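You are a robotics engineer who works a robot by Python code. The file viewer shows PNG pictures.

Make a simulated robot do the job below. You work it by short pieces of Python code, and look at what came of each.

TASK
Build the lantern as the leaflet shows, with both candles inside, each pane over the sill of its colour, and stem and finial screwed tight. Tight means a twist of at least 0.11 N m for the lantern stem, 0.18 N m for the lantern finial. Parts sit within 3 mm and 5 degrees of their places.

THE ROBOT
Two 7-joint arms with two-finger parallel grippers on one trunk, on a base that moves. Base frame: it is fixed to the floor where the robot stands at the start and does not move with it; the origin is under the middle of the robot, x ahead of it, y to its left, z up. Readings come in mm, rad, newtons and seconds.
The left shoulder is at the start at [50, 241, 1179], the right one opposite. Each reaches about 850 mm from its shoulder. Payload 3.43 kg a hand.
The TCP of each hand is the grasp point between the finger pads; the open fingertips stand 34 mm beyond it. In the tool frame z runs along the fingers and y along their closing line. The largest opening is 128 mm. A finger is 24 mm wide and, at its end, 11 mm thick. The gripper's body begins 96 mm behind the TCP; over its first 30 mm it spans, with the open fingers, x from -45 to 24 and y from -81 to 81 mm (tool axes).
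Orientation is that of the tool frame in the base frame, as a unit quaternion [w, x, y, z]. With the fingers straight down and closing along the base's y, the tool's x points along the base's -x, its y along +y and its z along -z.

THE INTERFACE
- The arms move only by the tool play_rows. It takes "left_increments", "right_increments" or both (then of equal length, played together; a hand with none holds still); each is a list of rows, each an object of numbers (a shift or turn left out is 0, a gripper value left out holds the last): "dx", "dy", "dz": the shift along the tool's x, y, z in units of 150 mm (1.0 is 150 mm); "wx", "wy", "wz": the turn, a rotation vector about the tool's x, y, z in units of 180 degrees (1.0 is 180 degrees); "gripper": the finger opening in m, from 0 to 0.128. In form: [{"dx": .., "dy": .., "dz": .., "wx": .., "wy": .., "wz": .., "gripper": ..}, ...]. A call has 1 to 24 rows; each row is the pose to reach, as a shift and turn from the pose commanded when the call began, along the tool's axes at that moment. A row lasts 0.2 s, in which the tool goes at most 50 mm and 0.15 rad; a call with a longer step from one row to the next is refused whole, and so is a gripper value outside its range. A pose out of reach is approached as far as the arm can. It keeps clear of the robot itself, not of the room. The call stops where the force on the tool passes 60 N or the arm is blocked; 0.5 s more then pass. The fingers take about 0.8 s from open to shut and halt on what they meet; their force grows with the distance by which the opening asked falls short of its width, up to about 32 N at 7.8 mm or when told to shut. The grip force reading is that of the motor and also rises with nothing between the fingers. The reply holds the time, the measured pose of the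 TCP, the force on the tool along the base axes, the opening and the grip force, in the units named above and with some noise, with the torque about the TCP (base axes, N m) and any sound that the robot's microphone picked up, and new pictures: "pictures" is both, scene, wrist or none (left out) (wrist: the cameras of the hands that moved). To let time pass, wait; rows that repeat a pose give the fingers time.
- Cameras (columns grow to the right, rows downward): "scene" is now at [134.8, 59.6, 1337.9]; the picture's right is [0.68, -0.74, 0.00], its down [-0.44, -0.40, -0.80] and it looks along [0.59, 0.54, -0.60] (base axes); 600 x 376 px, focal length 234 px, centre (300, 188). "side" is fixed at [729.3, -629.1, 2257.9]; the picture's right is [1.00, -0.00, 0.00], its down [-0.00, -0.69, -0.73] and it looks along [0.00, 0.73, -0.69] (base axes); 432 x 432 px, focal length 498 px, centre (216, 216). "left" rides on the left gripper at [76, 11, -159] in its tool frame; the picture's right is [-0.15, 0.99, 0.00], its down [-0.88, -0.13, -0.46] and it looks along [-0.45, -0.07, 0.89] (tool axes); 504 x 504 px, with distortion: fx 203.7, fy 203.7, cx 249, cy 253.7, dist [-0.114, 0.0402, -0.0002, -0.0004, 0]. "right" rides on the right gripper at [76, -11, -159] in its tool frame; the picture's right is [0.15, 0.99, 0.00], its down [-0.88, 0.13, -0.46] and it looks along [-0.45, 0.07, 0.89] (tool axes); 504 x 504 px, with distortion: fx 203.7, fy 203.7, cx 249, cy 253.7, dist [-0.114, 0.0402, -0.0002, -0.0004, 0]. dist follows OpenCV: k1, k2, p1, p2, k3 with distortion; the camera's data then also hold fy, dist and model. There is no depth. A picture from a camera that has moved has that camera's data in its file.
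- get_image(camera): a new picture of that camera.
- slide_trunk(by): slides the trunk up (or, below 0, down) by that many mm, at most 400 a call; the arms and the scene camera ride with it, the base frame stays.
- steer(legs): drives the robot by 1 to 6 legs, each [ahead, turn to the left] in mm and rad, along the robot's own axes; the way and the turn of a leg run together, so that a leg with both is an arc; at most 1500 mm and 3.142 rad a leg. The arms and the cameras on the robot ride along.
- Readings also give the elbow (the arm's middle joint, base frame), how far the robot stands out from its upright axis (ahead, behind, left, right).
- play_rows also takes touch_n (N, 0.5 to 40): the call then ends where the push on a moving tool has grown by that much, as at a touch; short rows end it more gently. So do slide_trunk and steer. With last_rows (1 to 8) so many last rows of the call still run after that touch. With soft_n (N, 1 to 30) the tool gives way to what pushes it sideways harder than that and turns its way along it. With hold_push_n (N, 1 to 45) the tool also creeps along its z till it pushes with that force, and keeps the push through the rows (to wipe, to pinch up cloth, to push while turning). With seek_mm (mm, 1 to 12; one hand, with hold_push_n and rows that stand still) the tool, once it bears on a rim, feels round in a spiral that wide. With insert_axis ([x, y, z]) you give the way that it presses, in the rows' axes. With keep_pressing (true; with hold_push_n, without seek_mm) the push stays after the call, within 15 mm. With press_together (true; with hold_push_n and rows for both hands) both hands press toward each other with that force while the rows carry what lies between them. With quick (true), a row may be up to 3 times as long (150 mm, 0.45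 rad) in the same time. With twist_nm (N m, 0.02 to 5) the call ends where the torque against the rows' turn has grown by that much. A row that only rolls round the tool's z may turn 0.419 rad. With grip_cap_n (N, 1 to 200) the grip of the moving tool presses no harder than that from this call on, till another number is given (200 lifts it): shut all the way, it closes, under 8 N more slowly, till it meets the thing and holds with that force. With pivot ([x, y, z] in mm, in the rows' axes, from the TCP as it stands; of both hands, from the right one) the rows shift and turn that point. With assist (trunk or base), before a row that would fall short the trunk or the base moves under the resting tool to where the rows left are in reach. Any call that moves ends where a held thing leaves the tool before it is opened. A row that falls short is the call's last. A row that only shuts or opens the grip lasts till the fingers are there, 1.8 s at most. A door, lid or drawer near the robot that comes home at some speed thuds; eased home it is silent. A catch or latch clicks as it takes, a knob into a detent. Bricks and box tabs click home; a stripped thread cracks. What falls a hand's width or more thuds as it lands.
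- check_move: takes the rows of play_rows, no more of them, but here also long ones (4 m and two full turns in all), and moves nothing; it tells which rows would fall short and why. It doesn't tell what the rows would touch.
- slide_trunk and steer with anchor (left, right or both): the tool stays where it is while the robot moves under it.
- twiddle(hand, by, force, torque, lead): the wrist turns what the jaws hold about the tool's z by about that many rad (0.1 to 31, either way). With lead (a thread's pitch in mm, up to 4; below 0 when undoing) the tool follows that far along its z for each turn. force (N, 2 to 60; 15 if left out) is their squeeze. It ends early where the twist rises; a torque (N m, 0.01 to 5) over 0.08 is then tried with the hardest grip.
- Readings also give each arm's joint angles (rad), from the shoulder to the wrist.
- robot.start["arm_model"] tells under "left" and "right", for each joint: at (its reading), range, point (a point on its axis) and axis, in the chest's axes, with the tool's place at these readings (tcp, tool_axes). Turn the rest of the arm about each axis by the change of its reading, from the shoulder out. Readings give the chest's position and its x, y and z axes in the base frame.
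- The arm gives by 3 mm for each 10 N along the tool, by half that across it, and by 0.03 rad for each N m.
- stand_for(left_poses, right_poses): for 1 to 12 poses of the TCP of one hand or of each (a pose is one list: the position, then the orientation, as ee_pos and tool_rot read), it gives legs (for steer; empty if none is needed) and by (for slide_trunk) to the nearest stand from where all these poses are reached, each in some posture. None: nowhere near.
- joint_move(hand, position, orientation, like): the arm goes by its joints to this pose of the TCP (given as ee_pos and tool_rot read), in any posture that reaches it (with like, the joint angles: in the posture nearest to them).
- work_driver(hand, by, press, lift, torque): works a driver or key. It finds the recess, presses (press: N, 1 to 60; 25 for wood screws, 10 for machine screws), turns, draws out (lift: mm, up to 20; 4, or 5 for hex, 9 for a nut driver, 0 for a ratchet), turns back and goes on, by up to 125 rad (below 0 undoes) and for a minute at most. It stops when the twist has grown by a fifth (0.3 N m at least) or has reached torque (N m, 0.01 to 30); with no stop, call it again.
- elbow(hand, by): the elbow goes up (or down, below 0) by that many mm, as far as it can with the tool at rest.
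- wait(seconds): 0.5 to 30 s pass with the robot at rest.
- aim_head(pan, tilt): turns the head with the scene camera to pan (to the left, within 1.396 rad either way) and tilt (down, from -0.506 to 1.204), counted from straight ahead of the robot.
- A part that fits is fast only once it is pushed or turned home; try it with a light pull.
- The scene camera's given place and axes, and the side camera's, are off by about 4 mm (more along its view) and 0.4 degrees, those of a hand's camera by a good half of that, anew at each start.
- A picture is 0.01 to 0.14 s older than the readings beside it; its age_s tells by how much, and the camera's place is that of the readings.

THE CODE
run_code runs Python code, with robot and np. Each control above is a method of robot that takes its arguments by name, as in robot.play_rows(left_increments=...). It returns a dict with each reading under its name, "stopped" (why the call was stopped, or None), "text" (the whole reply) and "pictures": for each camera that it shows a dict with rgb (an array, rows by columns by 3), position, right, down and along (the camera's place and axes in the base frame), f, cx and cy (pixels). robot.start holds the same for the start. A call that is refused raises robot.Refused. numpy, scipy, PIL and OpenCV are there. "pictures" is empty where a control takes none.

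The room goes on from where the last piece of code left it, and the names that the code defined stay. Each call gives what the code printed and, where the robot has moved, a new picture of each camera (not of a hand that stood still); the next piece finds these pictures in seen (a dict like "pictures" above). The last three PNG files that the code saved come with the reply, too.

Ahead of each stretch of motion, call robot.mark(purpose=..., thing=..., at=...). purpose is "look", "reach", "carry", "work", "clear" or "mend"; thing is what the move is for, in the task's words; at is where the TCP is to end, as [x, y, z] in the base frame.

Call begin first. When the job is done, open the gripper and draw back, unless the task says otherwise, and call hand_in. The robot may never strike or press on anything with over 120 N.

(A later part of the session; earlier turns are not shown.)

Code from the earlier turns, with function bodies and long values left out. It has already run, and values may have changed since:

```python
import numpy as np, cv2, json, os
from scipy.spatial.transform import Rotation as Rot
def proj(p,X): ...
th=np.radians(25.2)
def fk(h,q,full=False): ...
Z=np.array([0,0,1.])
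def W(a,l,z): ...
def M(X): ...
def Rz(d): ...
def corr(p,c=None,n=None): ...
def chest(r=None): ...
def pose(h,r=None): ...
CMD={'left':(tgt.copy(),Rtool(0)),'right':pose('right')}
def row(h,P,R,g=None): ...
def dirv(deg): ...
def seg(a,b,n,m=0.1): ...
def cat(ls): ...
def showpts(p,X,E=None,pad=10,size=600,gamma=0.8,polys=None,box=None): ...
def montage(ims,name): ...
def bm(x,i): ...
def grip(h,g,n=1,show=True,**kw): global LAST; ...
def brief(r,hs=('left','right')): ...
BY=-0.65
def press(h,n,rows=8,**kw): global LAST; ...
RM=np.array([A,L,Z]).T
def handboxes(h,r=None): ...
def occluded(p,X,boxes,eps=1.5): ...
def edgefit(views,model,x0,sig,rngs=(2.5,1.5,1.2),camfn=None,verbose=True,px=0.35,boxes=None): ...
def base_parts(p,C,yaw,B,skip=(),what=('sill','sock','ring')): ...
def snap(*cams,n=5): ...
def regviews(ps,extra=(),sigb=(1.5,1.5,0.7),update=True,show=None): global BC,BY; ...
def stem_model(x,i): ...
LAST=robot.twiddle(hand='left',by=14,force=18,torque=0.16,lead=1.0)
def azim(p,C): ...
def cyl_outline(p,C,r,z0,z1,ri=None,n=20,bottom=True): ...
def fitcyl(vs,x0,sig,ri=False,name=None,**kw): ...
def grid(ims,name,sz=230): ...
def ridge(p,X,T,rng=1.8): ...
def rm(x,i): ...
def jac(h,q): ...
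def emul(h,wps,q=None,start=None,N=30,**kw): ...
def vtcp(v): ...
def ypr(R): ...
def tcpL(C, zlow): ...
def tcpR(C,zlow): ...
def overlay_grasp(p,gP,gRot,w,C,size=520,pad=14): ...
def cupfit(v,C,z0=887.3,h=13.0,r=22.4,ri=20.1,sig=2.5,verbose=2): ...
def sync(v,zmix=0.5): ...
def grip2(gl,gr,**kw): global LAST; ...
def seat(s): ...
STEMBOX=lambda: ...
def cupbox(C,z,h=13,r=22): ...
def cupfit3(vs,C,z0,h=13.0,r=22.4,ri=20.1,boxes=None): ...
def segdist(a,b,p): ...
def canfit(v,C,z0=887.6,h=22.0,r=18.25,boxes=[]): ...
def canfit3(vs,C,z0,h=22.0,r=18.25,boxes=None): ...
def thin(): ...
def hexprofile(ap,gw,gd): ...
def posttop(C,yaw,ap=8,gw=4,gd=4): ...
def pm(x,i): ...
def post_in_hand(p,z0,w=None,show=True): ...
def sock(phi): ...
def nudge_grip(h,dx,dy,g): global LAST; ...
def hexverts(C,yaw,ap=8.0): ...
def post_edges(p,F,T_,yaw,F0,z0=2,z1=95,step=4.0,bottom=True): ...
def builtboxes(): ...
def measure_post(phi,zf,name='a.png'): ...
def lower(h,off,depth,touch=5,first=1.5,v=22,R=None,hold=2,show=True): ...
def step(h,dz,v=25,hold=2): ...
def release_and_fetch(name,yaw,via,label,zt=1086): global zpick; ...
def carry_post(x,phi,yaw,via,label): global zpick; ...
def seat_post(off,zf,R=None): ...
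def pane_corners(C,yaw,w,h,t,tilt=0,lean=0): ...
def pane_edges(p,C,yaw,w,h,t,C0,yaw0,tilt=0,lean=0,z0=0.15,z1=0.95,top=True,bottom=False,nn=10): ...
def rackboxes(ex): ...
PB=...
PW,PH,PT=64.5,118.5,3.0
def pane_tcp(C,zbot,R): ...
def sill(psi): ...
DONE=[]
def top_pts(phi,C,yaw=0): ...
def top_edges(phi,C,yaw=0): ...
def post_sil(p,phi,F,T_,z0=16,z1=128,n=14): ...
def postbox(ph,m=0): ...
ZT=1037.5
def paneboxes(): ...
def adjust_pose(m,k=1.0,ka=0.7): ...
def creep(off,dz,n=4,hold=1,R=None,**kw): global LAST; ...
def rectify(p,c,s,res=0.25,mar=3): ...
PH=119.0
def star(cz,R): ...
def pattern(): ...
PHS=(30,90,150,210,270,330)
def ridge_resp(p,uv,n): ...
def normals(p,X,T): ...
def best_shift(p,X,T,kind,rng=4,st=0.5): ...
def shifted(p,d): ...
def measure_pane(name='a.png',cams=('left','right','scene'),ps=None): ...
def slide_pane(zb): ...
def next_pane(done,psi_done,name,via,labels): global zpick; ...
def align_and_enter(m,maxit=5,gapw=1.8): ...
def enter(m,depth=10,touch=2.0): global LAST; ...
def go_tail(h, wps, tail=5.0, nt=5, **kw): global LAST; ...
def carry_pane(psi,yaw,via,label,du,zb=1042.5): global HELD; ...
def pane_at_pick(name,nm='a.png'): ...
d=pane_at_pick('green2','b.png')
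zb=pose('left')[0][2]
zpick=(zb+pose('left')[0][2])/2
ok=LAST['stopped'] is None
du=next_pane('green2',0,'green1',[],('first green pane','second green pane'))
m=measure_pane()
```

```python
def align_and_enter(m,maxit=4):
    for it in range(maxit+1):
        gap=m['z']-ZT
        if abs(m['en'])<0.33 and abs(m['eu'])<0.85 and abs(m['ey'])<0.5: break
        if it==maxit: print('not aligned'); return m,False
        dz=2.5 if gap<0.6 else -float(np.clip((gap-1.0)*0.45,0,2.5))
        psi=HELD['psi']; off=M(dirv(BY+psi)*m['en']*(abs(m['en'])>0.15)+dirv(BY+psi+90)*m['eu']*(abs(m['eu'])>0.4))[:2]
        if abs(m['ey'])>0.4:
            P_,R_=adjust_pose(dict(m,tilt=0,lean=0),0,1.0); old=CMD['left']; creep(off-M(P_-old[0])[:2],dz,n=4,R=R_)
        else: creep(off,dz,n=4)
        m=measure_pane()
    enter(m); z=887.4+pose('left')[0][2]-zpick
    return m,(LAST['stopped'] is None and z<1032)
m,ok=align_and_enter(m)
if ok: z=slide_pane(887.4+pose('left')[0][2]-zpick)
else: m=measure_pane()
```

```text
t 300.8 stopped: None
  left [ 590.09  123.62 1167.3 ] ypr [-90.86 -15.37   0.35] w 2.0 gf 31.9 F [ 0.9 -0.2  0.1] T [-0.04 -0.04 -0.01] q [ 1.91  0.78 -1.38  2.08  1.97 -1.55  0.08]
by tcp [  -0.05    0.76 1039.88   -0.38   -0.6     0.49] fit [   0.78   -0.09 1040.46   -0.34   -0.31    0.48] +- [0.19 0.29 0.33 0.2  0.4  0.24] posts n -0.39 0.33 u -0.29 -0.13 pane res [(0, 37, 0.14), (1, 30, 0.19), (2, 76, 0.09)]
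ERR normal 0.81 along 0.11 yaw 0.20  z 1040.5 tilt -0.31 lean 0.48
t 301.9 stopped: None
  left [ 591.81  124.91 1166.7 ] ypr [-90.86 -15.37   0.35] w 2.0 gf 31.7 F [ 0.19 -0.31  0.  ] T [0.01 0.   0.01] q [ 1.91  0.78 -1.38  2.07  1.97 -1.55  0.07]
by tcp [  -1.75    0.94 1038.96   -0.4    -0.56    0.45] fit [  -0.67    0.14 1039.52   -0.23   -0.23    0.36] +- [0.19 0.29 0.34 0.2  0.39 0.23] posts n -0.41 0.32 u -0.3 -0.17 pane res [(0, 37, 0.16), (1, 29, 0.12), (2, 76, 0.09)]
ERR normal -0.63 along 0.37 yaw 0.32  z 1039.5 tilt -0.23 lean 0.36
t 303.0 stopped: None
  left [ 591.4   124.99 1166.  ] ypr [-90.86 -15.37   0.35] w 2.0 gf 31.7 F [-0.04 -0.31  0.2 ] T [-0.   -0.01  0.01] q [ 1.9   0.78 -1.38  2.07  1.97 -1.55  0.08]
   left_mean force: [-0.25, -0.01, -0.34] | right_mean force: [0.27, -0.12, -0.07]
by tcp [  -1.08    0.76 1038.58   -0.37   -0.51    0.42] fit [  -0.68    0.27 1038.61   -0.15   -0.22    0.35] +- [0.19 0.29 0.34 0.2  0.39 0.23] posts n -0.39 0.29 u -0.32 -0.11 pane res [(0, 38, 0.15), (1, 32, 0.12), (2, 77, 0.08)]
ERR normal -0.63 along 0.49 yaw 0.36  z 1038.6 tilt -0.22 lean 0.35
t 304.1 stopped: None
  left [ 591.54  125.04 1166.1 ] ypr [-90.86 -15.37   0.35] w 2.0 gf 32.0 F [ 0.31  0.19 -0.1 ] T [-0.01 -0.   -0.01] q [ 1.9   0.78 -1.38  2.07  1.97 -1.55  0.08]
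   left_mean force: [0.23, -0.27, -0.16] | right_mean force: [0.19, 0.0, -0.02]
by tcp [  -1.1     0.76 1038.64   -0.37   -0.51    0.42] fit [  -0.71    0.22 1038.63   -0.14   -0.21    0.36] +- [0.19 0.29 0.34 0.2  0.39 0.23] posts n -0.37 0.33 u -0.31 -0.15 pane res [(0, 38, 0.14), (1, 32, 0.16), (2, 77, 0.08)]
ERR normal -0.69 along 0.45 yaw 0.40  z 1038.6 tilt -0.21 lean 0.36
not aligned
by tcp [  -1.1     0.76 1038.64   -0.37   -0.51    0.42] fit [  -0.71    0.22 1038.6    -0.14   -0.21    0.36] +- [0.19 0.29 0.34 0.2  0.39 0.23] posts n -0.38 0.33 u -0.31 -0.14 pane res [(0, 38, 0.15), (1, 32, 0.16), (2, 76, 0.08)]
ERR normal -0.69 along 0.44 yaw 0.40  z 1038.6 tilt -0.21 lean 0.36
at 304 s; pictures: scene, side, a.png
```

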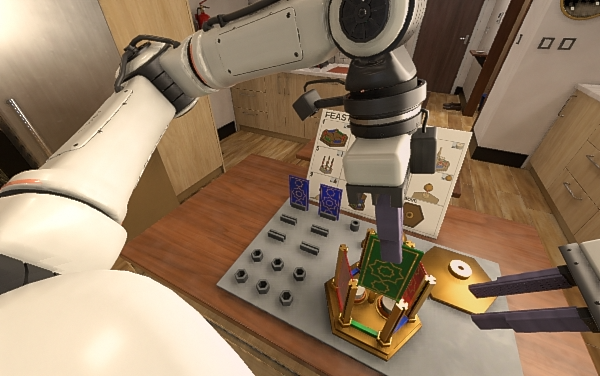

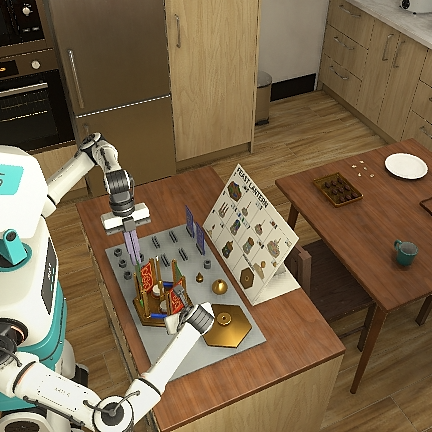

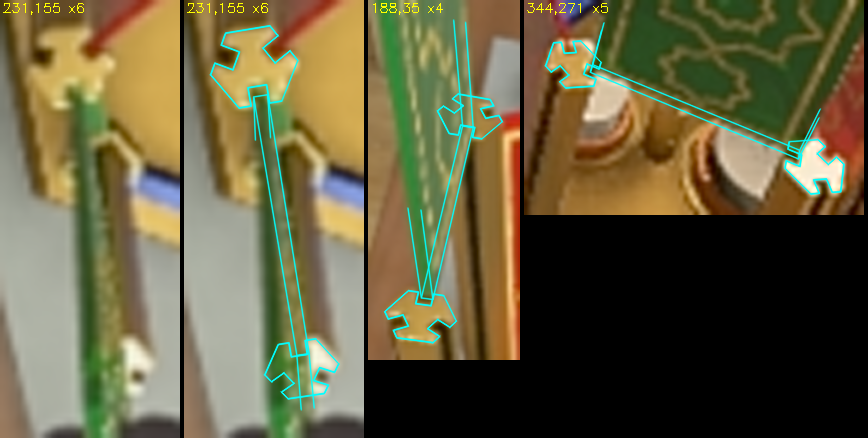

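```python
LOG=[]
n_=dirv(BY+HELD['psi'])
for it in range(3):
    creep(-M(n_)[:2]*0.4,0,n=2,hold=1); print(LAST['left_joint angles'])
    m=measure_pane()
    if m['en']>-0.25: break
```

```text
t 304.8 stopped: None
  left [ 590.1   125.05 1165.9 ] ypr [-90.86 -15.37   0.35] w 2.0 gf 32.5 F [ 0.23 -0.22 -1.2 ] T [0.04 0.01 0.  ] q [ 1.9   0.79 -1.38  2.08  1.97 -1.55  0.08]
[1.904, 0.785, -1.379, 2.079, 1.97, -1.552, 0.079]
by tcp [  -1.09    0.09 1038.24   -0.39   -0.52    0.44] fit [   0.39   -0.37 1038.48   -0.39   -0.25    0.37] +- [0.19 0.29 0.34 0.2  0.39 0.23] posts n -0.42 0.31 u -0.28 -0.13 pane res [(0, 36, 0.12), (1, 30, 0.22), (2, 77, 0.09)]
ERR normal 0.44 along -0.17 yaw 0.18  z 1038.5 tilt -0.25 lean 0.37
at 305 s; pictures: scene, side, a.png
```

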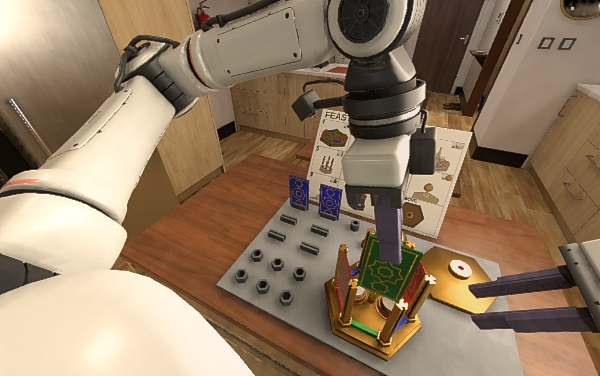

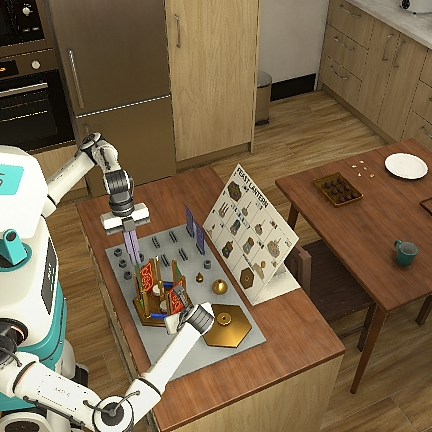

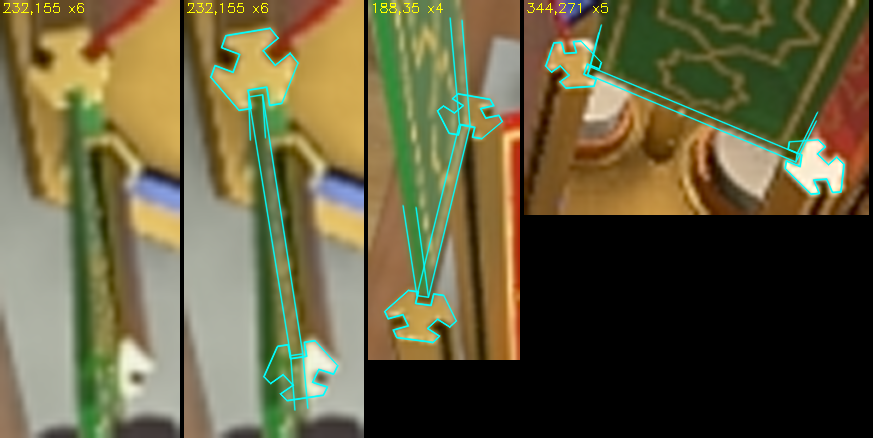

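```python
def enter(m,depth=10,touch=2.0,bias=0.0):
    global LAST
    P,R=CMD['left']; gap=m['z']-ZT; n_=dirv(BY+HELD['psi'])
    pts=[n_*bias-Z*z for z in np.concatenate([np.arange(0.7,gap+3,0.9),np.arange(gap+4,gap+depth+.1,2.5)])]; pts+=[pts[-1]]*2
    LAST=robot.play_rows(left_increments=[row('left',P+p_,R) for p_ in pts],touch_n=touch)
    CMD['left']=(P+pts[-1],R) if not LAST['stopped'] else (pose('left')[0],R); brief(LAST,('left',)); print('pane foot z',round(887.4+pose('left')[0][2]-zpick,1))
enter(m,touch=3.5,bias=-0.6)
ok=LAST['stopped'] is None and 887.4+pose('left')[0][2]-zpick<1032
if ok: z=slide_pane(887.4+pose('left')[0][2]-zpick)
else: m=measure_pane()
```

```text
t 306.4 stopped: stopped in row 5 (left hand): the force on the tool changed by as much as was asked; the commanded pose now lies on the row's line, as far along as the tool got
  left [ 590.58  123.94 1165.7 ] ypr [-90.86 -15.37   0.35] w 2.0 gf 31.5 F [-0.28  0.35 -0.8 ] T [ 0.02  0.04 -0.02] q [ 1.9   0.78 -1.38  2.07  1.97 -1.55  0.08]
   stopped in row 5 (left hand): the force on the tool changed by as much as was asked; the commanded pose now lies on the row's line, as far along as the tool got
pane foot z 1037.9
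by tcp [  -1.62    1.37 1038.07   -0.32   -0.48    0.37] fit [  -0.76    0.46 1037.58   -0.23   -0.16    0.34] +- [0.19 0.29 0.34 0.2  0.39 0.23] posts n -0.38 0.3 u -0.25 -0.13 pane res [(0, 38, 0.14), (1, 30, 0.17), (2, 76, 0.09)]
ERR normal -0.72 along 0.65 yaw 0.29  z 1037.6 tilt -0.16 lean 0.34
at 306 s; pictures: scene, side, a.png
```

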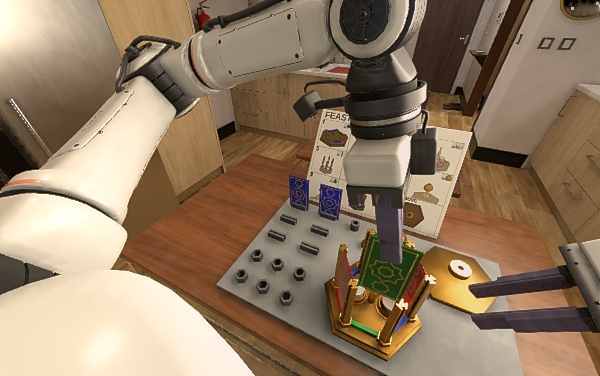

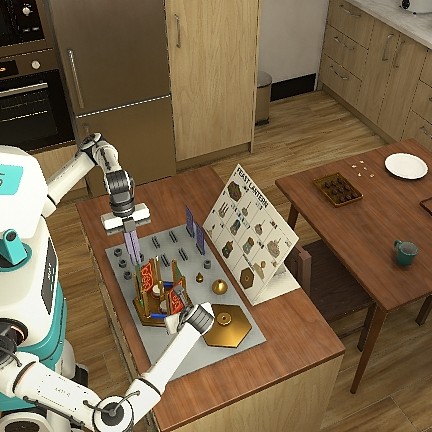

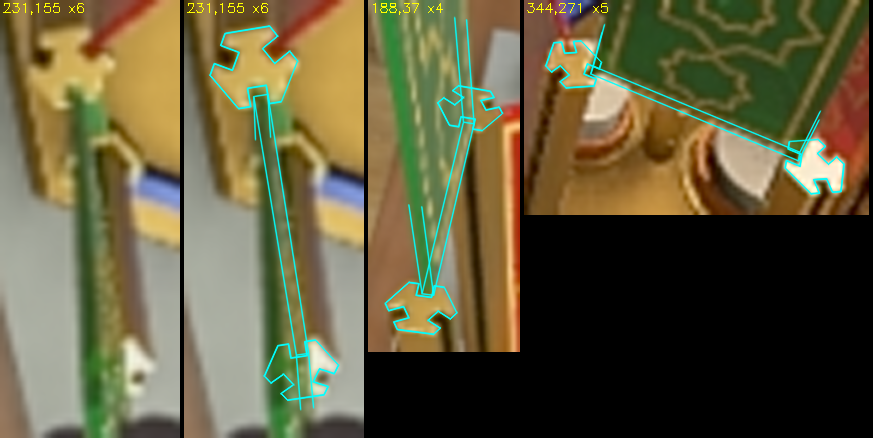

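```python
import gc
RS={}
for o in gc.get_objects():
    if isinstance(o,dict) and 'left_joint angles' in o and 't' in o: RS[o['t']]=o
Q=np.unique(np.array([RS[t]['left_joint angles'] for t in sorted(RS)]),axis=0); print(len(Q))
ds=np.arange(0.00125,0.007,0.0000002)
for j in range(7):
    q=np.unique(Q[:,j]); s=np.abs(np.exp(2j*np.pi*q[None,:]/ds[:,None]).mean(1)); i=s.argmax(); print(j,len(q),round(ds[i],6),round(s[i],2),[round(abs(np.exp(2j*np.pi*q/d).mean()),2) for d in (2*np.pi/4096,2*np.pi/2048,0.002,0.003)])
q=Q.ravel(); s=np.real(np.exp(2j*np.pi*q[None,:]/ds[:,None]).mean(1)); print(ds[s.argmax()],s.max())
for t in sorted(RS)[-8:]: print(t,RS[t]['left_joint angles'],RS[t]['left_ee_pos'],RS[t]['chest position'])
```

```text
17
0 17 0.002341 0.76 [np.float64(0.14), np.float64(0.12), np.float64(0.18), np.float64(0.24)]
1 16 0.002342 0.64 [np.float64(0.21), np.float64(0.11), np.float64(0.25), np.float64(0.27)]
2 16 0.002636 0.73 [np.float64(0.33), np.float64(0.21), np.float64(0.25), np.float64(0.17)]
3 17 0.001698 0.69 [np.float64(0.13), np.float64(0.26), np.float64(0.06), np.float64(0.16)]
4 17 0.001746 0.69 [np.float64(0.11), np.float64(0.33), np.float64(0.18), np.float64(0.39)]
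5 16 0.002342 0.67 [np.float64(0.18), np.float64(0.21), np.float64(0.25), np.float64(0.35)]
6 17 0.002361 0.76 [np.float64(0.07), np.float64(0.38), np.float64(0.18), np.float64(0.33)]
0.0023415999999994346 0.6025584109760905
175.6 [1.501, 1.208, -1.384, 2.377, 1.644, -1.672, 0.419] [409.9, 504.1, 1022.9] [136.9, 206.3, 1231.4]
224.2 [1.618, 0.703, -1.398, 2.149, 1.705, -1.724, 0.698] [466.8, 391.1, 1057.9] [137.3, 207.8, 1232.0]
226.0 [1.583, 0.707, -1.421, 2.147, 1.66, -1.702, 0.686] [470.3, 391.5, 1042.6] [137.0, 207.8, 1232.0]
232.2 [1.368, 1.222, -1.302, 1.834, 1.686, -1.461, -0.691] [536.9, 583.0, 1011.4] [136.6, 207.2, 1231.7]
238.3 [1.796, 0.393, -1.405, 1.29, 1.967, -1.81, -1.321] [603.0, 353.0, 1161.1] [136.7, 207.2, 1231.3]
240.5 [1.777, 0.401, -1.408, 1.309, 1.955, -1.796, -1.319] [601.8, 353.2, 1152.6] [136.7, 207.2, 1231.3]
245.9 [1.585, 0.459, -1.477, 1.431, 1.82, -1.611, -1.335] [601.2, 354.7, 1041.0] [137.1, 207.1, 1232.2]
306.4 [1.901, 0.784, -1.379, 2.073, 1.965, -1.552, 0.077] [481.6, 363.6, 1165.7] [137.3, 207.9, 1231.5]
at 306 s; pictures: none, as the robot has not moved
```

```python
DQ=0.0023416
q=Q.ravel()
for it in range(3):
    k=np.round(q/DQ); r_=q-k*DQ; g=np.abs(r_)<0.0007; DQ=float((q[g]@k[g])/(k[g]@k[g]))
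print(DQ*1e3); print(np.round((Q/DQ-np.round(Q/DQ)),2))
def effects(pt):
    c,Rc=chest(); qq=np.array(LAST['left_joint angles']); P,Qm,pts,ax=fk('left',qq,True); pts=c+pts@Rc.T; ax=ax@Rc.T; P=c+Rc@P
    Jp=np.cross(ax,pt-pts).T; Jt=np.cross(ax,P-pts).T; J=np.vstack([Jt/1000,ax.T]); nv=np.linalg.svd(J)[2][-1]
    return Jp*DQ,Jt*DQ,ax.T*DQ,nv
psi=HELD['psi']; F=np.array([dirv(BY+psi),dirv(BY+psi+90),Z])
Jp,Jt,Jw,nv=effects(sill(psi)+Z*m['z']); print(F@Jp); print(np.degrees(F@Jw)); print(nv)
```

```text
2.3416524745769096
[[ 0.08  0.13 -0.13 -0.24  0.09  0.07  0.1 ]
 [ 0.06  0.07 -0.25 -0.25  0.28 -0.24 -0.29]
 [ 0.16  0.04 -0.23 -0.11  0.09 -0.24 -0.13]
 [-0.09  0.09  0.16 -0.25  0.08  0.24 -0.19]
 [ 0.17  0.21 -0.23  0.06 -0.16  0.22 -0.12]
 [-0.13  0.01 -0.21  0.18 -0.07  0.26  0.22]
 [ 0.2  -0.15 -0.02  0.21  0.    0.08 -0.09]
 [ 0.02 -0.03  0.05  0.1  -0.01  0.08  0.08]
 [-0.14 -0.03  0.08  0.11  0.11  0.2   0.02]
 [ 0.   -0.12 -0.04  0.1   0.07 -0.03 -0.07]
 [ 0.02 -0.08  0.16 -0.13 -0.1   0.16 -0.04]
 [-0.13  0.02  0.25  0.11  0.23  0.02 -0.11]
 [-0.03  0.22 -0.01 -0.27  0.12 -0.23  0.08]
 [-0.13  0.25 -0.28  0.01 -0.12  0.02 -0.28]
 [-0.02 -0.17 -0.   -0.11  0.01  0.04 -0.13]
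 [-0.18 -0.19  0.1   0.27  0.15  0.22 -0.12]
 [ 0.17 -0.19  0.03 -0.22 -0.24  0.06 -0.25]]
[[-0.44 -0.46 -0.1   0.58  0.84  0.07  0.06]
 [ 0.13 -0.44  0.52 -0.27 -0.07  0.83  0.01]
 [ 0.74  0.11  0.74 -0.33 -0.01  0.16  0.  ]]
[[ 0.04  0.04  0.11 -0.05 -0.01  0.13  0.  ]
 [ 0.13 -0.01  0.07  0.03 -0.13 -0.01 -0.04]
 [ 0.    0.13 -0.03 -0.12 -0.03 -0.    0.13]]
[-0.57 -0.08  0.66 -0.   -0.24 -0.39  0.16]
at 306 s; pictures: none, as the robot has not moved
```

```python
import itertools
KS=np.array(list(itertools.product(range(-2,3),repeat=7)),float)
def idx(): return np.round(np.array(LAST['left_joint angles'])/DQ)
def lat_row(k,Jt,Jw):
    P,R=CMD['left']; return P+Jt@k,Rot.from_rotvec(Jw@k).as_matrix()@R
def lat_fix(e,F,pt,dz,sig=(0.10,0.40,0.6),eyaw=0,syaw=0.2,tilts=(0,0)):
    # e: present error along F[0],F[1]; dz: wanted change of height. Returns the error left.
    global LAST
    Jp,Jt,Jw,nv=effects(pt); E=F@Jp; Wy=np.degrees(F@Jw); want=np.array([-e[0],-e[1],dz])
    k0=np.round(np.linalg.pinv(np.vstack([E/1000,F@Jw]))@np.concatenate([want/1000,[0,0,-np.radians(eyaw)]]))
    K=KS+k0; d=K@E.T-want; wv=K@Wy.T
    cost=((d/sig)**2).sum(1)+((wv[:,2]+eyaw)/syaw)**2+(wv[:,0]/0.3)**2+(wv[:,1]/0.3)**2+(K@nv/0.04)**2+0.03*(KS**2).sum(1)
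    k=K[cost.argmin()]; i0=idx(); P,R=lat_row(k,Jt,Jw)
    LAST=robot.play_rows(left_increments=[row('left',P,R)]*2); CMD['left']=(P,R)
    got=idx()-i0; r_=E@got; print('k',k.astype(int),'got',got.astype(int),'moved',r_,'left',e[0]+r_[0],e[1]+r_[1],LAST['stopped'])
    return np.array([e[0]+r_[0],e[1]+r_[1]]),r_[2],eyaw+Wy[2]@got
def lat_down(F,pt,depth,touch,sig=(0.05,0.18)):
    global LAST
    Jp,Jt,Jw,nv=effects(pt); E=F@Jp; Wy=np.degrees(F@Jw); d=KS@E.T; wv=KS@Wy.T; ok=(d[:,2]<-1.2)&(d[:,2]>-2.5); zz=np.where(ok,-d[:,2],1)
    cost=np.where(ok,((d[:,0]/zz/sig[0])**2+(d[:,1]/zz/sig[1])**2+((wv/zz[:,None]/0.08)**2).sum(1)+(KS@nv/zz/0.04)**2),1e9); k=KS[cost.argmin()]; dz=-(E@k)[2]
    P0_,R0_=CMD['left']; P1,R1=lat_row(2*k,Jt,Jw); rows=[(P1,R1)]; z=2*dz
    while z<depth: z+=3; rows.append((P1-Z*(z-2*dz),R1))
    rows+=[rows[-1]]*2; i0=idx()
    LAST=robot.play_rows(left_increments=[row('left',*r_) for r_ in rows],touch_n=touch)
    CMD['left']=rows[-1] if not LAST['stopped'] else (pose('left')[0],R1); got=E@(idx()-i0); print('down k',k.astype(int),E@k,'moved',got,'stopped',bool(LAST['stopped']),'F',M(np.array(LAST['left_wrist_force']))); return got
e,dz,ey=lat_fix((m['en'],m['eu']),F,sill(psi)+Z*m['z'],1.0,eyaw=m['ey'])
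m=measure_pane()
```

```text
k [ 0  1  1  1  1  0 -2] got [ 1  0  2  2  3 -1  1] moved [ 3.05 -0.38  1.37] left 2.3244094262256585 0.2716738090699 None
by tcp [  -1.4     0.58 1039.42   -0.31   -0.6     0.54] fit [   0.32   -0.53 1039.73   -0.23   -0.33    0.38] +- [0.19 0.29 0.34 0.2  0.39 0.24] posts n -0.39 0.28 u -0.27 -0.08 pane res [(0, 36, 0.11), (1, 29, 0.21), (2, 75, 0.1)]
ERR normal 0.37 along -0.36 yaw 0.28  z 1039.7 tilt -0.33 lean 0.38
at 307 s; pictures: scene, side, a.png
```

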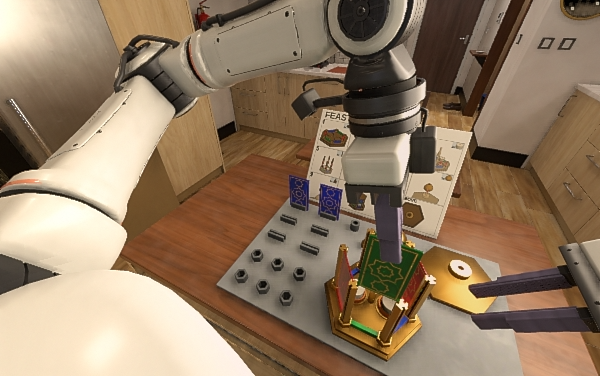

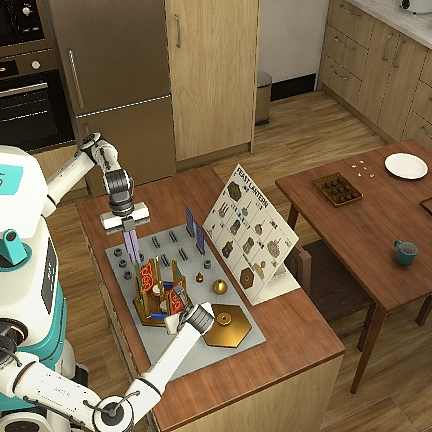

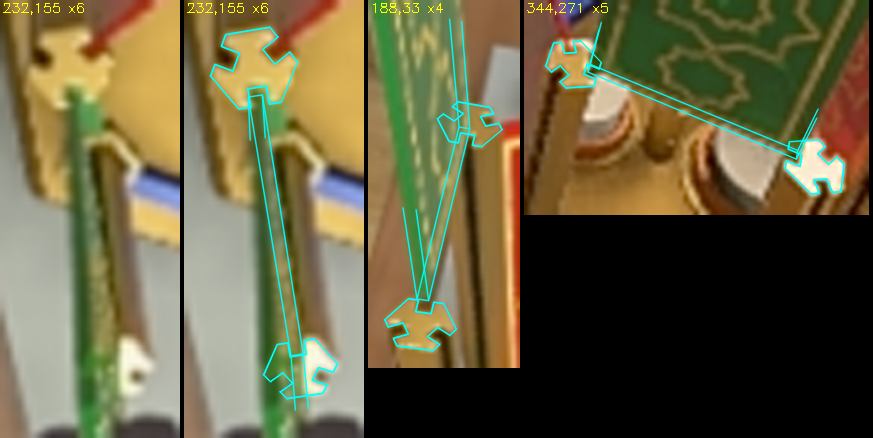

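```python
e,dz,ey=lat_fix((m['en'],m['eu']),F,sill(psi)+Z*m['z'],0.0,sig=(0.08,0.4,1.0),eyaw=m['ey'])
m=measure_pane()
```

```text
k [-2  1  0 -1  0  1 -4] got [-1  0  0 -1  0 -1 -5] moved [-0.52 -0.7  -0.57] left -0.14286966290531555 -1.0565596393105492 None
by tcp [  -1.09    0.28 1038.71   -0.82   -0.56    0.48] fit [   0.28   -0.68 1039.68   -0.78   -0.26    0.32] +- [0.19 0.29 0.33 0.2  0.39 0.24] posts n -0.38 0.27 u -0.25 -0.17 pane res [(0, 36, 0.08), (1, 30, 0.2), (2, 76, 0.09)]
ERR normal 0.34 along -0.47 yaw -0.29  z 1039.7 tilt -0.26 lean 0.32
at 307 s; pictures: scene, side, a.png
```

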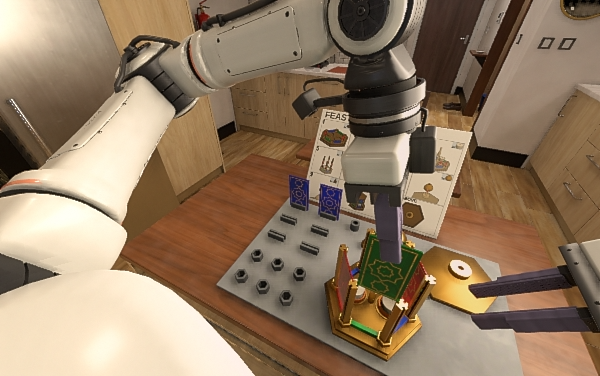

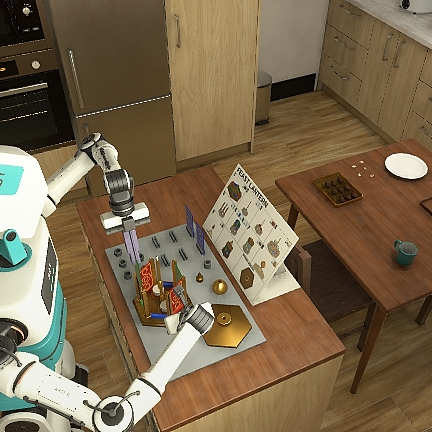

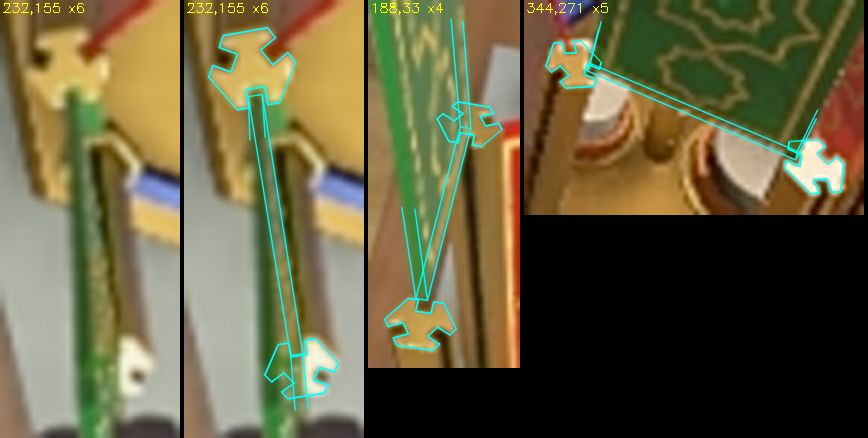

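```python
enter(m,touch=3.0,bias=-0.25)
ok=LAST['stopped'] is None and 887.4+pose('left')[0][2]-zpick<1032
if ok: z=slide_pane(887.4+pose('left')[0][2]-zpick)
else: m=measure_pane()
```

```text
t 309.4 stopped: stopped in row 7 (left hand): the force on the tool changed by as much as was asked; the commanded pose now lies on the row's line, as far along as the tool got
  left [ 591.09  125.03 1164.3 ] ypr [-91.37 -15.17   0.29] w 2.0 gf 31.7 F [ 0.26  0.32 -0.3 ] T [ 0.    0.03 -0.02] q [ 1.9   0.79 -1.37  2.08  1.97 -1.55  0.07]
   stopped in row 7 (left hand): the force on the tool changed by as much as was asked; the commanded pose now lies on the row's line, as far along as the tool got
pane foot z 1036.5
by tcp [  -1.62   -0.4  1037.4    -0.87   -0.47    0.52] fit [  -0.3    -0.96 1037.45   -0.73   -0.16    0.32] +- [0.19 0.29 0.34 0.2  0.39 0.23] posts n -0.35 0.31 u -0.28 -0.11 pane res [(0, 36, 0.15), (1, 31, 0.12), (2, 74, 0.1)]
ERR normal -0.28 along -0.76 yaw -0.22  z 1037.4 tilt -0.16 lean 0.32
at 309 s; pictures: scene, side, a.png
```

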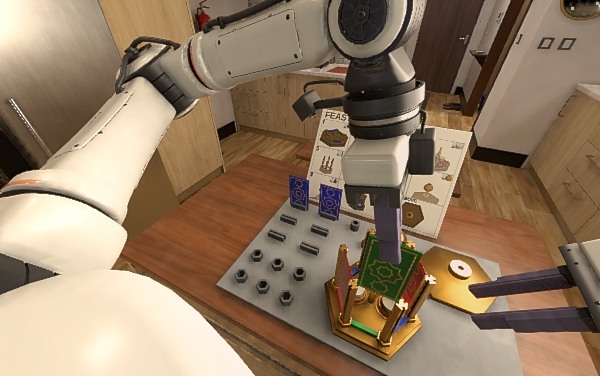

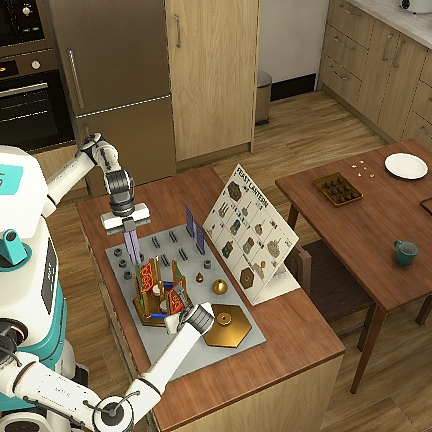

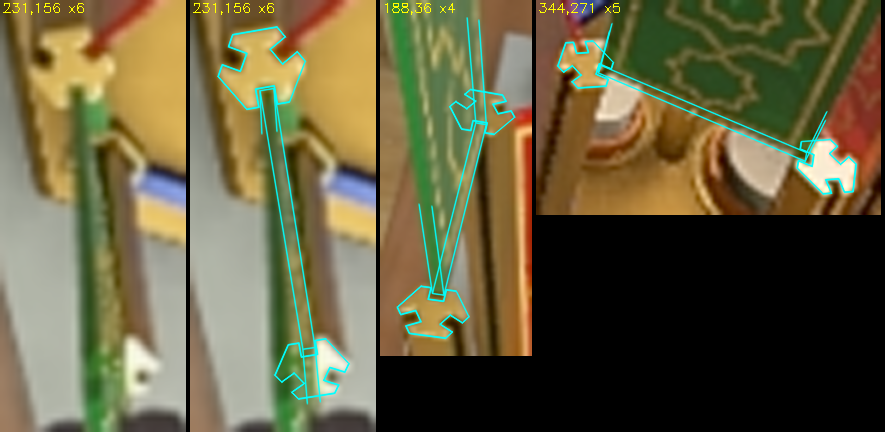

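```python
def fit_tops(m,phs,hb=True):
    out={}; ims=[]; x=m['x']; psi=HELD['psi']; n=dirv(BY+psi); u=dirv(BY+psi+90)
    held=(sill(psi)+n*x[0]+u*x[1]+Z*(x[2]+59.5),Rz(np.degrees(th)+BY+psi+x[3]),np.array([1.9,32.6,59.5]))
    for ph in phs:
        vv=m['views']; bx=STEMBOX()+[postbox(q) for q in PHS if q!=ph]+thin()+[held]+paneboxes(); k=PHS.index(ph)
        def md(y,i):
            pts=top_pts(ph,sock(ph)+W(y[0],y[1],ZT),y[2]); return cat([seg(pts[k],pts[(k+1)%18],[2,3,3,3,2,7][k%6],0.25 if k%6<5 else 0.12) for k in range(18)])
        y,E=edgefit(vv,md,[x[6+2*k],x[7+2*k],0],[.6,.6,3],rngs=(1.1,0.9,0.8),boxes=bx,px=0.3); out[ph]=y
        row_=[]
        for v in vv:
            X=top_pts(ph,sock(ph)+W(y[0],y[1],ZT),y[2]); row_+= [showpts(v,X,None,pad=3,size=260,polys=[[X[0],X[0]]],gamma=1.0),showpts(v,X,None,pad=3,size=260,polys=[np.vstack([X,X])],gamma=1.0)]
        ims.append(row_[:4]+row_[5:])
    grid(ims,'a.png',265); return out
m=measure_pane(None,ps=snap('left','right','scene',n=12))
ft=fit_tops(m,(150,210))
```

```text
by tcp [  -1.62   -0.4  1037.4    -0.87   -0.47    0.52] fit [  -0.3    -0.94 1037.46   -0.72   -0.18    0.31] +- [0.19 0.29 0.34 0.2  0.39 0.23] posts n -0.35 0.32 u -0.28 -0.11 pane res [(0, 36, 0.13), (1, 31, 0.11), (2, 74, 0.09)]
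ERR normal -0.28 along -0.74 yaw -0.22  z 1037.5 tilt -0.18 lean 0.31
fit [ 0.32  0.26 -0.3 ] +- [0.13 0.11 1.21] n/med [(56, 0.18), (21, 0.16), (47, 0.2)]
fit [-0.32  0.1   0.31] +- [0.11 0.12 1.12] n/med [(23, 0.18), (55, 0.19), (51, 0.2)]
at 309 s; pictures: a.png
```

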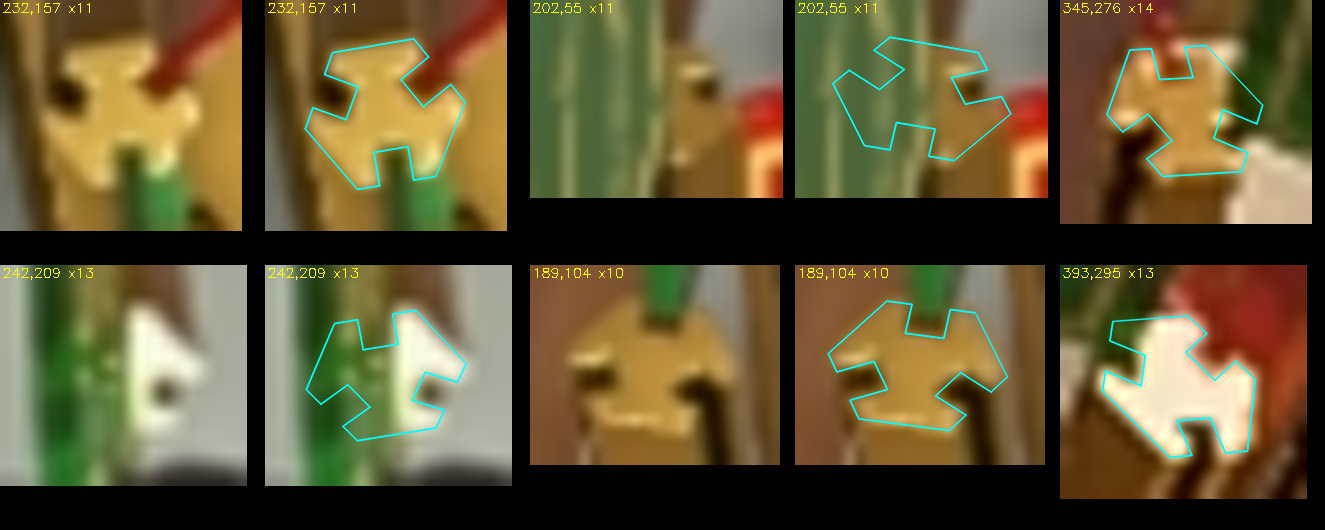

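```python
def rel(n,u,z,rows=3):
    psi=HELD['psi']; creep(-M(dirv(BY+psi)*n+dirv(BY+psi+90)*u)[:2],z,n=rows-1,hold=1)
def good(m): return abs(m['en'])+0.56*abs(m['ey'])<0.36 and abs(m['eu'])<0.6
rel(0.3,0.85,0.6); m=measure_pane()
if good(m):
    enter(m,touch=3.0); ok=LAST['stopped'] is None and 887.4+pose('left')[0][2]-zpick<1032
    if ok: z=slide_pane(887.4+pose('left')[0][2]-zpick)
    else: m=measure_pane()
```

```text
t 310.0 stopped: None
  left [ 591.68  124.64 1167.9 ] ypr [-91.37 -15.17   0.29] w 2.0 gf 31.8 F [0.75 0.42 0.1 ] T [-0.02  0.01 -0.01] q [ 1.9   0.78 -1.37  2.07  1.97 -1.56  0.07]
by tcp [  -0.98    1.4  1040.3    -0.91   -0.47    0.55] fit [  -0.22    0.6  1040.46   -0.85   -0.24    0.64] +- [0.19 0.28 0.25 0.19 0.39 0.23] posts n -0.34 0.3 u -0.33 -0.08 pane res [(0, 35, 0.09), (1, 55, 0.14), (2, 77, 0.09)]
ERR normal -0.20 along 0.80 yaw -0.37  z 1040.5 tilt -0.24 lean 0.64
at 310 s; pictures: scene, left, side, a.png
```

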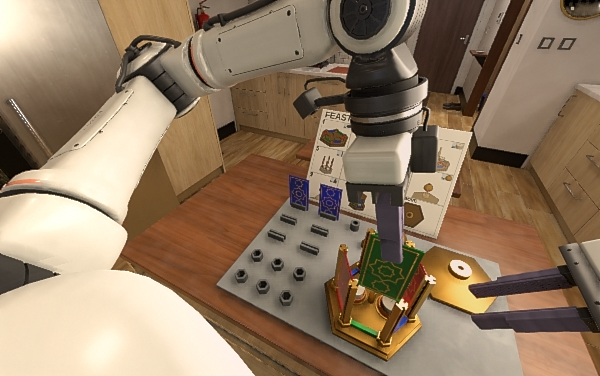

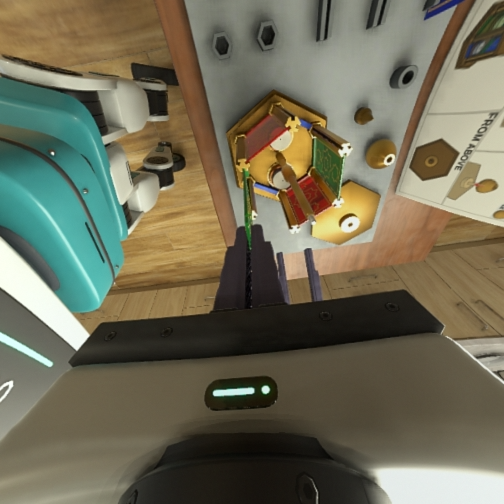

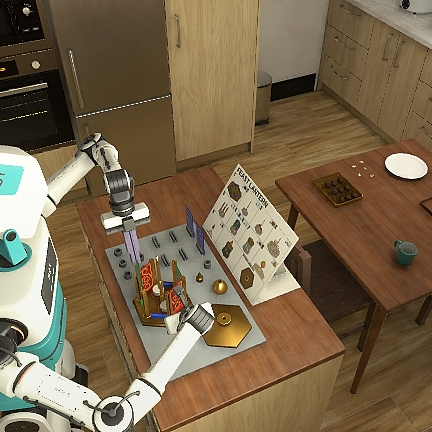

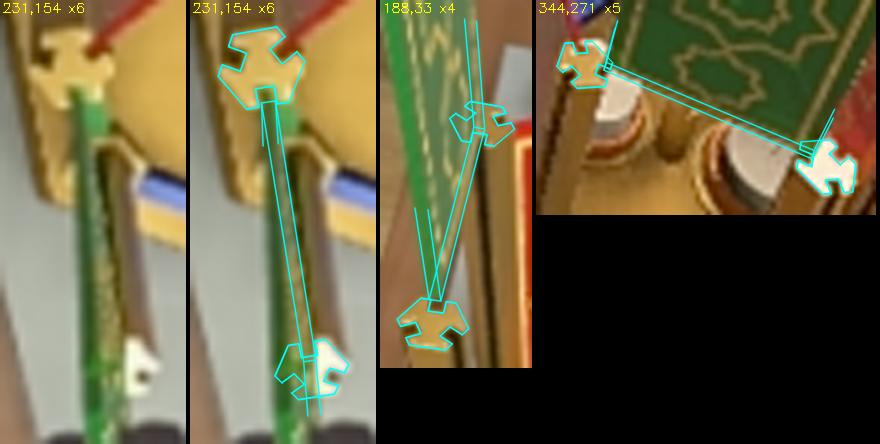

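```python
rel(0.1,-0.1,-2.0,rows=4); m=measure_pane()
if good(m):
    enter(m,touch=3.0); ok=LAST['stopped'] is None and 887.4+pose('left')[0][2]-zpick<1032
    if ok: z=slide_pane(887.4+pose('left')[0][2]-zpick)
    else: m=measure_pane()
```

```text
t 310.9 stopped: None
  left [ 590.87  125.02 1164.7 ] ypr [-91.37 -15.17   0.29] w 2.0 gf 32.7 F [0.31 0.19 0.2 ] T [-0.01 -0.    0.04] q [ 1.9   0.79 -1.37  2.08  1.97 -1.56  0.07]
by tcp [  -0.23    0.3  1037.2    -0.88   -0.52    0.35] fit [   0.39   -0.29 1038.05   -0.9    -0.22    0.34] +- [0.19 0.29 0.34 0.2  0.4  0.24] posts n -0.35 0.3 u -0.21 -0.13 pane res [(0, 36, 0.14), (1, 31, 0.26), (2, 76, 0.09)]
ERR normal 0.42 along -0.13 yaw -0.41  z 1038.0 tilt -0.22 lean 0.34
at 311 s; pictures: scene, side, a.png
```

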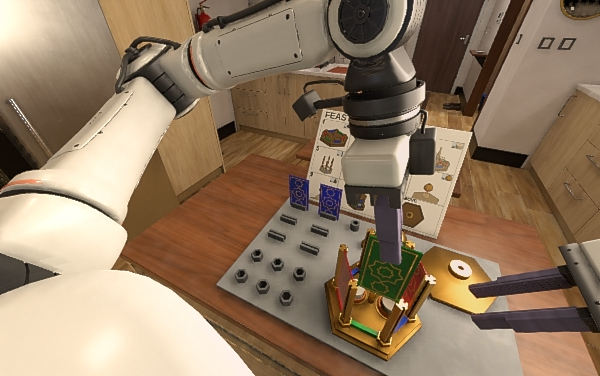

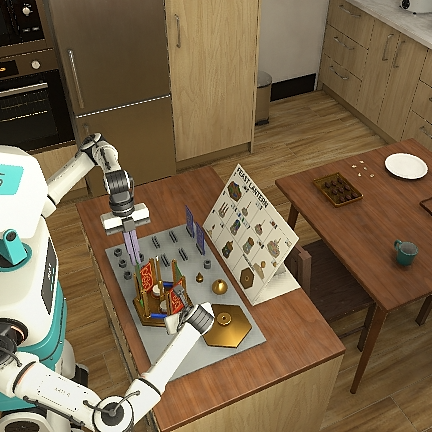

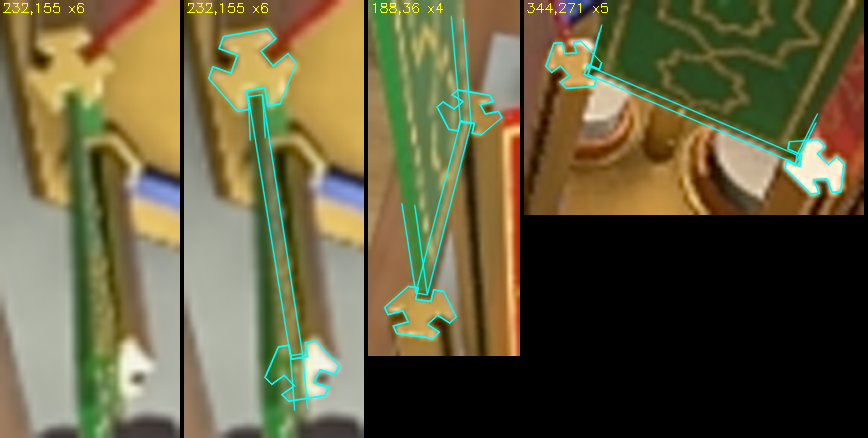

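```python
import inspect
import dis
print({k:(v if np.isscalar(v) or (hasattr(v,'size') and v.size<10) else type(v)) for k,v in m.items()})
```

```text
{'off': array([-0.41,  0.13]), 'en': np.float64(0.4155142247751152), 'eu': np.float64(-0.12735615356180327), 'ey': np.float64(-0.40885305622150653), 'z': np.float64(1038.0473166755075), 'tilt': np.float64(-0.21578994207289792), 'lean': np.float64(0.33881631789925754), 'x': <class 'numpy.ndarray'>, 'views': <class 'list'>, 'ps': <class 'list'>, 'r': <class 'dict'>, 'cmd': <class 'tuple'>}
at 311 s; pictures: none, as the robot has not moved
```

```python
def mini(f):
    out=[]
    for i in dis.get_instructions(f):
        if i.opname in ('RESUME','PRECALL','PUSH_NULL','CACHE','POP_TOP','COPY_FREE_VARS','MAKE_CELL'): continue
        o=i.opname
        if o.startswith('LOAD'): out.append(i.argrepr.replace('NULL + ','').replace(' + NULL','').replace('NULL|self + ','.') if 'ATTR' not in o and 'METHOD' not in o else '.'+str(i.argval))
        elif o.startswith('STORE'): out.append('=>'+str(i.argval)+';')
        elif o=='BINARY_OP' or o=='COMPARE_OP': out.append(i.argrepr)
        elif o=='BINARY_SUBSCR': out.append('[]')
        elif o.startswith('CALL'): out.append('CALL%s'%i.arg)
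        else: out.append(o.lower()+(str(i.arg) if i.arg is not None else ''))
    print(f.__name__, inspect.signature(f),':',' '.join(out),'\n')
for f in [rel,enter,good,align_and_enter,adjust_pose,slide_pane]:
    mini(f)
```

```text
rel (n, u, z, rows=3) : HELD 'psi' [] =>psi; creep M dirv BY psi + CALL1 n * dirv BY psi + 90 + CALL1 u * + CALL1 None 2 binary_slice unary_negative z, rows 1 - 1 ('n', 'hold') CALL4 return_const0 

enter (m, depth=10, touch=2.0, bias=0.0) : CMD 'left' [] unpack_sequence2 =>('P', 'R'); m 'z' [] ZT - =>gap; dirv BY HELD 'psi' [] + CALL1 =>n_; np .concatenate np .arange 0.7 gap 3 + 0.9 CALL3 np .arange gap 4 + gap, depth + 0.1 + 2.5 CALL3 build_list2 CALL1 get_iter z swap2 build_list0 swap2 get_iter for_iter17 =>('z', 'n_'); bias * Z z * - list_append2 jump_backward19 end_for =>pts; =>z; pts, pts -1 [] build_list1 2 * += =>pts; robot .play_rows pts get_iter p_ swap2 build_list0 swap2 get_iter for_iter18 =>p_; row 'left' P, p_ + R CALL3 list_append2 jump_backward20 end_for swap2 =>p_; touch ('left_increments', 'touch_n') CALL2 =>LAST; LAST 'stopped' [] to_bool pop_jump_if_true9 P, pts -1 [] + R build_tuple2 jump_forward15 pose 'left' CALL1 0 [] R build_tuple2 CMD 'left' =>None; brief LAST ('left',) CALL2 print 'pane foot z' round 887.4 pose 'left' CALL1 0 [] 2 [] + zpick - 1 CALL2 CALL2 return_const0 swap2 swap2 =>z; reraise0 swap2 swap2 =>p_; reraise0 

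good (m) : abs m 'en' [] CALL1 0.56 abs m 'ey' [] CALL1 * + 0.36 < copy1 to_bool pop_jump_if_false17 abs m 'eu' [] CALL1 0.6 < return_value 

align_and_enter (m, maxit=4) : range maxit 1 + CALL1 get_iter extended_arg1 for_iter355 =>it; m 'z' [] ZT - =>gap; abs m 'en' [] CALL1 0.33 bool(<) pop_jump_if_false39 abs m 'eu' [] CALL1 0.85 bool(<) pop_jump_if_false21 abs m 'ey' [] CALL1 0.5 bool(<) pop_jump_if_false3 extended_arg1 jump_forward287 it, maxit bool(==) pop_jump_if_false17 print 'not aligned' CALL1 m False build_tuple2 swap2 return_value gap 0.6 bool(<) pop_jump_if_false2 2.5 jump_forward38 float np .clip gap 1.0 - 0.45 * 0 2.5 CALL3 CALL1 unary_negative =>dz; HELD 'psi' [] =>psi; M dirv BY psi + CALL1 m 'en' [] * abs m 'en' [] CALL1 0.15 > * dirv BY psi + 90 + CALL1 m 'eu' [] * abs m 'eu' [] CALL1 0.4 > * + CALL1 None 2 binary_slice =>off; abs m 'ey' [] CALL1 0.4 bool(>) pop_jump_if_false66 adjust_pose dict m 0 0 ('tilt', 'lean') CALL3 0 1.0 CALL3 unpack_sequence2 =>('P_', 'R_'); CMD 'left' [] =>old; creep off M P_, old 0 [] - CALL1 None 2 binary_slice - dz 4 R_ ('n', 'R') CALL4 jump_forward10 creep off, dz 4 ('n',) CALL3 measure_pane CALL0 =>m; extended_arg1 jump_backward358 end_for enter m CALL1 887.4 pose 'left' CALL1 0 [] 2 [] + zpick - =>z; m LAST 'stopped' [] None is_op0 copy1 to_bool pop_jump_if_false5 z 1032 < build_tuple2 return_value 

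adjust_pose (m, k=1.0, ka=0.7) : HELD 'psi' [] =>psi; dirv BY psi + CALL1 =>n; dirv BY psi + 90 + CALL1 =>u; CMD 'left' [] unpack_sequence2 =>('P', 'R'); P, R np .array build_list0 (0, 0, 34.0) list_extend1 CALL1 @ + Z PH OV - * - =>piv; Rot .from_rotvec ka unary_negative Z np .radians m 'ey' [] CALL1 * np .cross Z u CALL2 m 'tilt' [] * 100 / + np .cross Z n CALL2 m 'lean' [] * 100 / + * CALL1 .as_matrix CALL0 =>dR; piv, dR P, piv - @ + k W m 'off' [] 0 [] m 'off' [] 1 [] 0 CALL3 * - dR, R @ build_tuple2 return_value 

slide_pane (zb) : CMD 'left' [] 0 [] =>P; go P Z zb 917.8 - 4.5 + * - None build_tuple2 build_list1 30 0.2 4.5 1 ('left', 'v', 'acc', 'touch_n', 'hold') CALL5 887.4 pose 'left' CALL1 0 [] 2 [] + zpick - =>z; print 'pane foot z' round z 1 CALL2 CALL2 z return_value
at 311 s; pictures: none, as the robot has not moved
```

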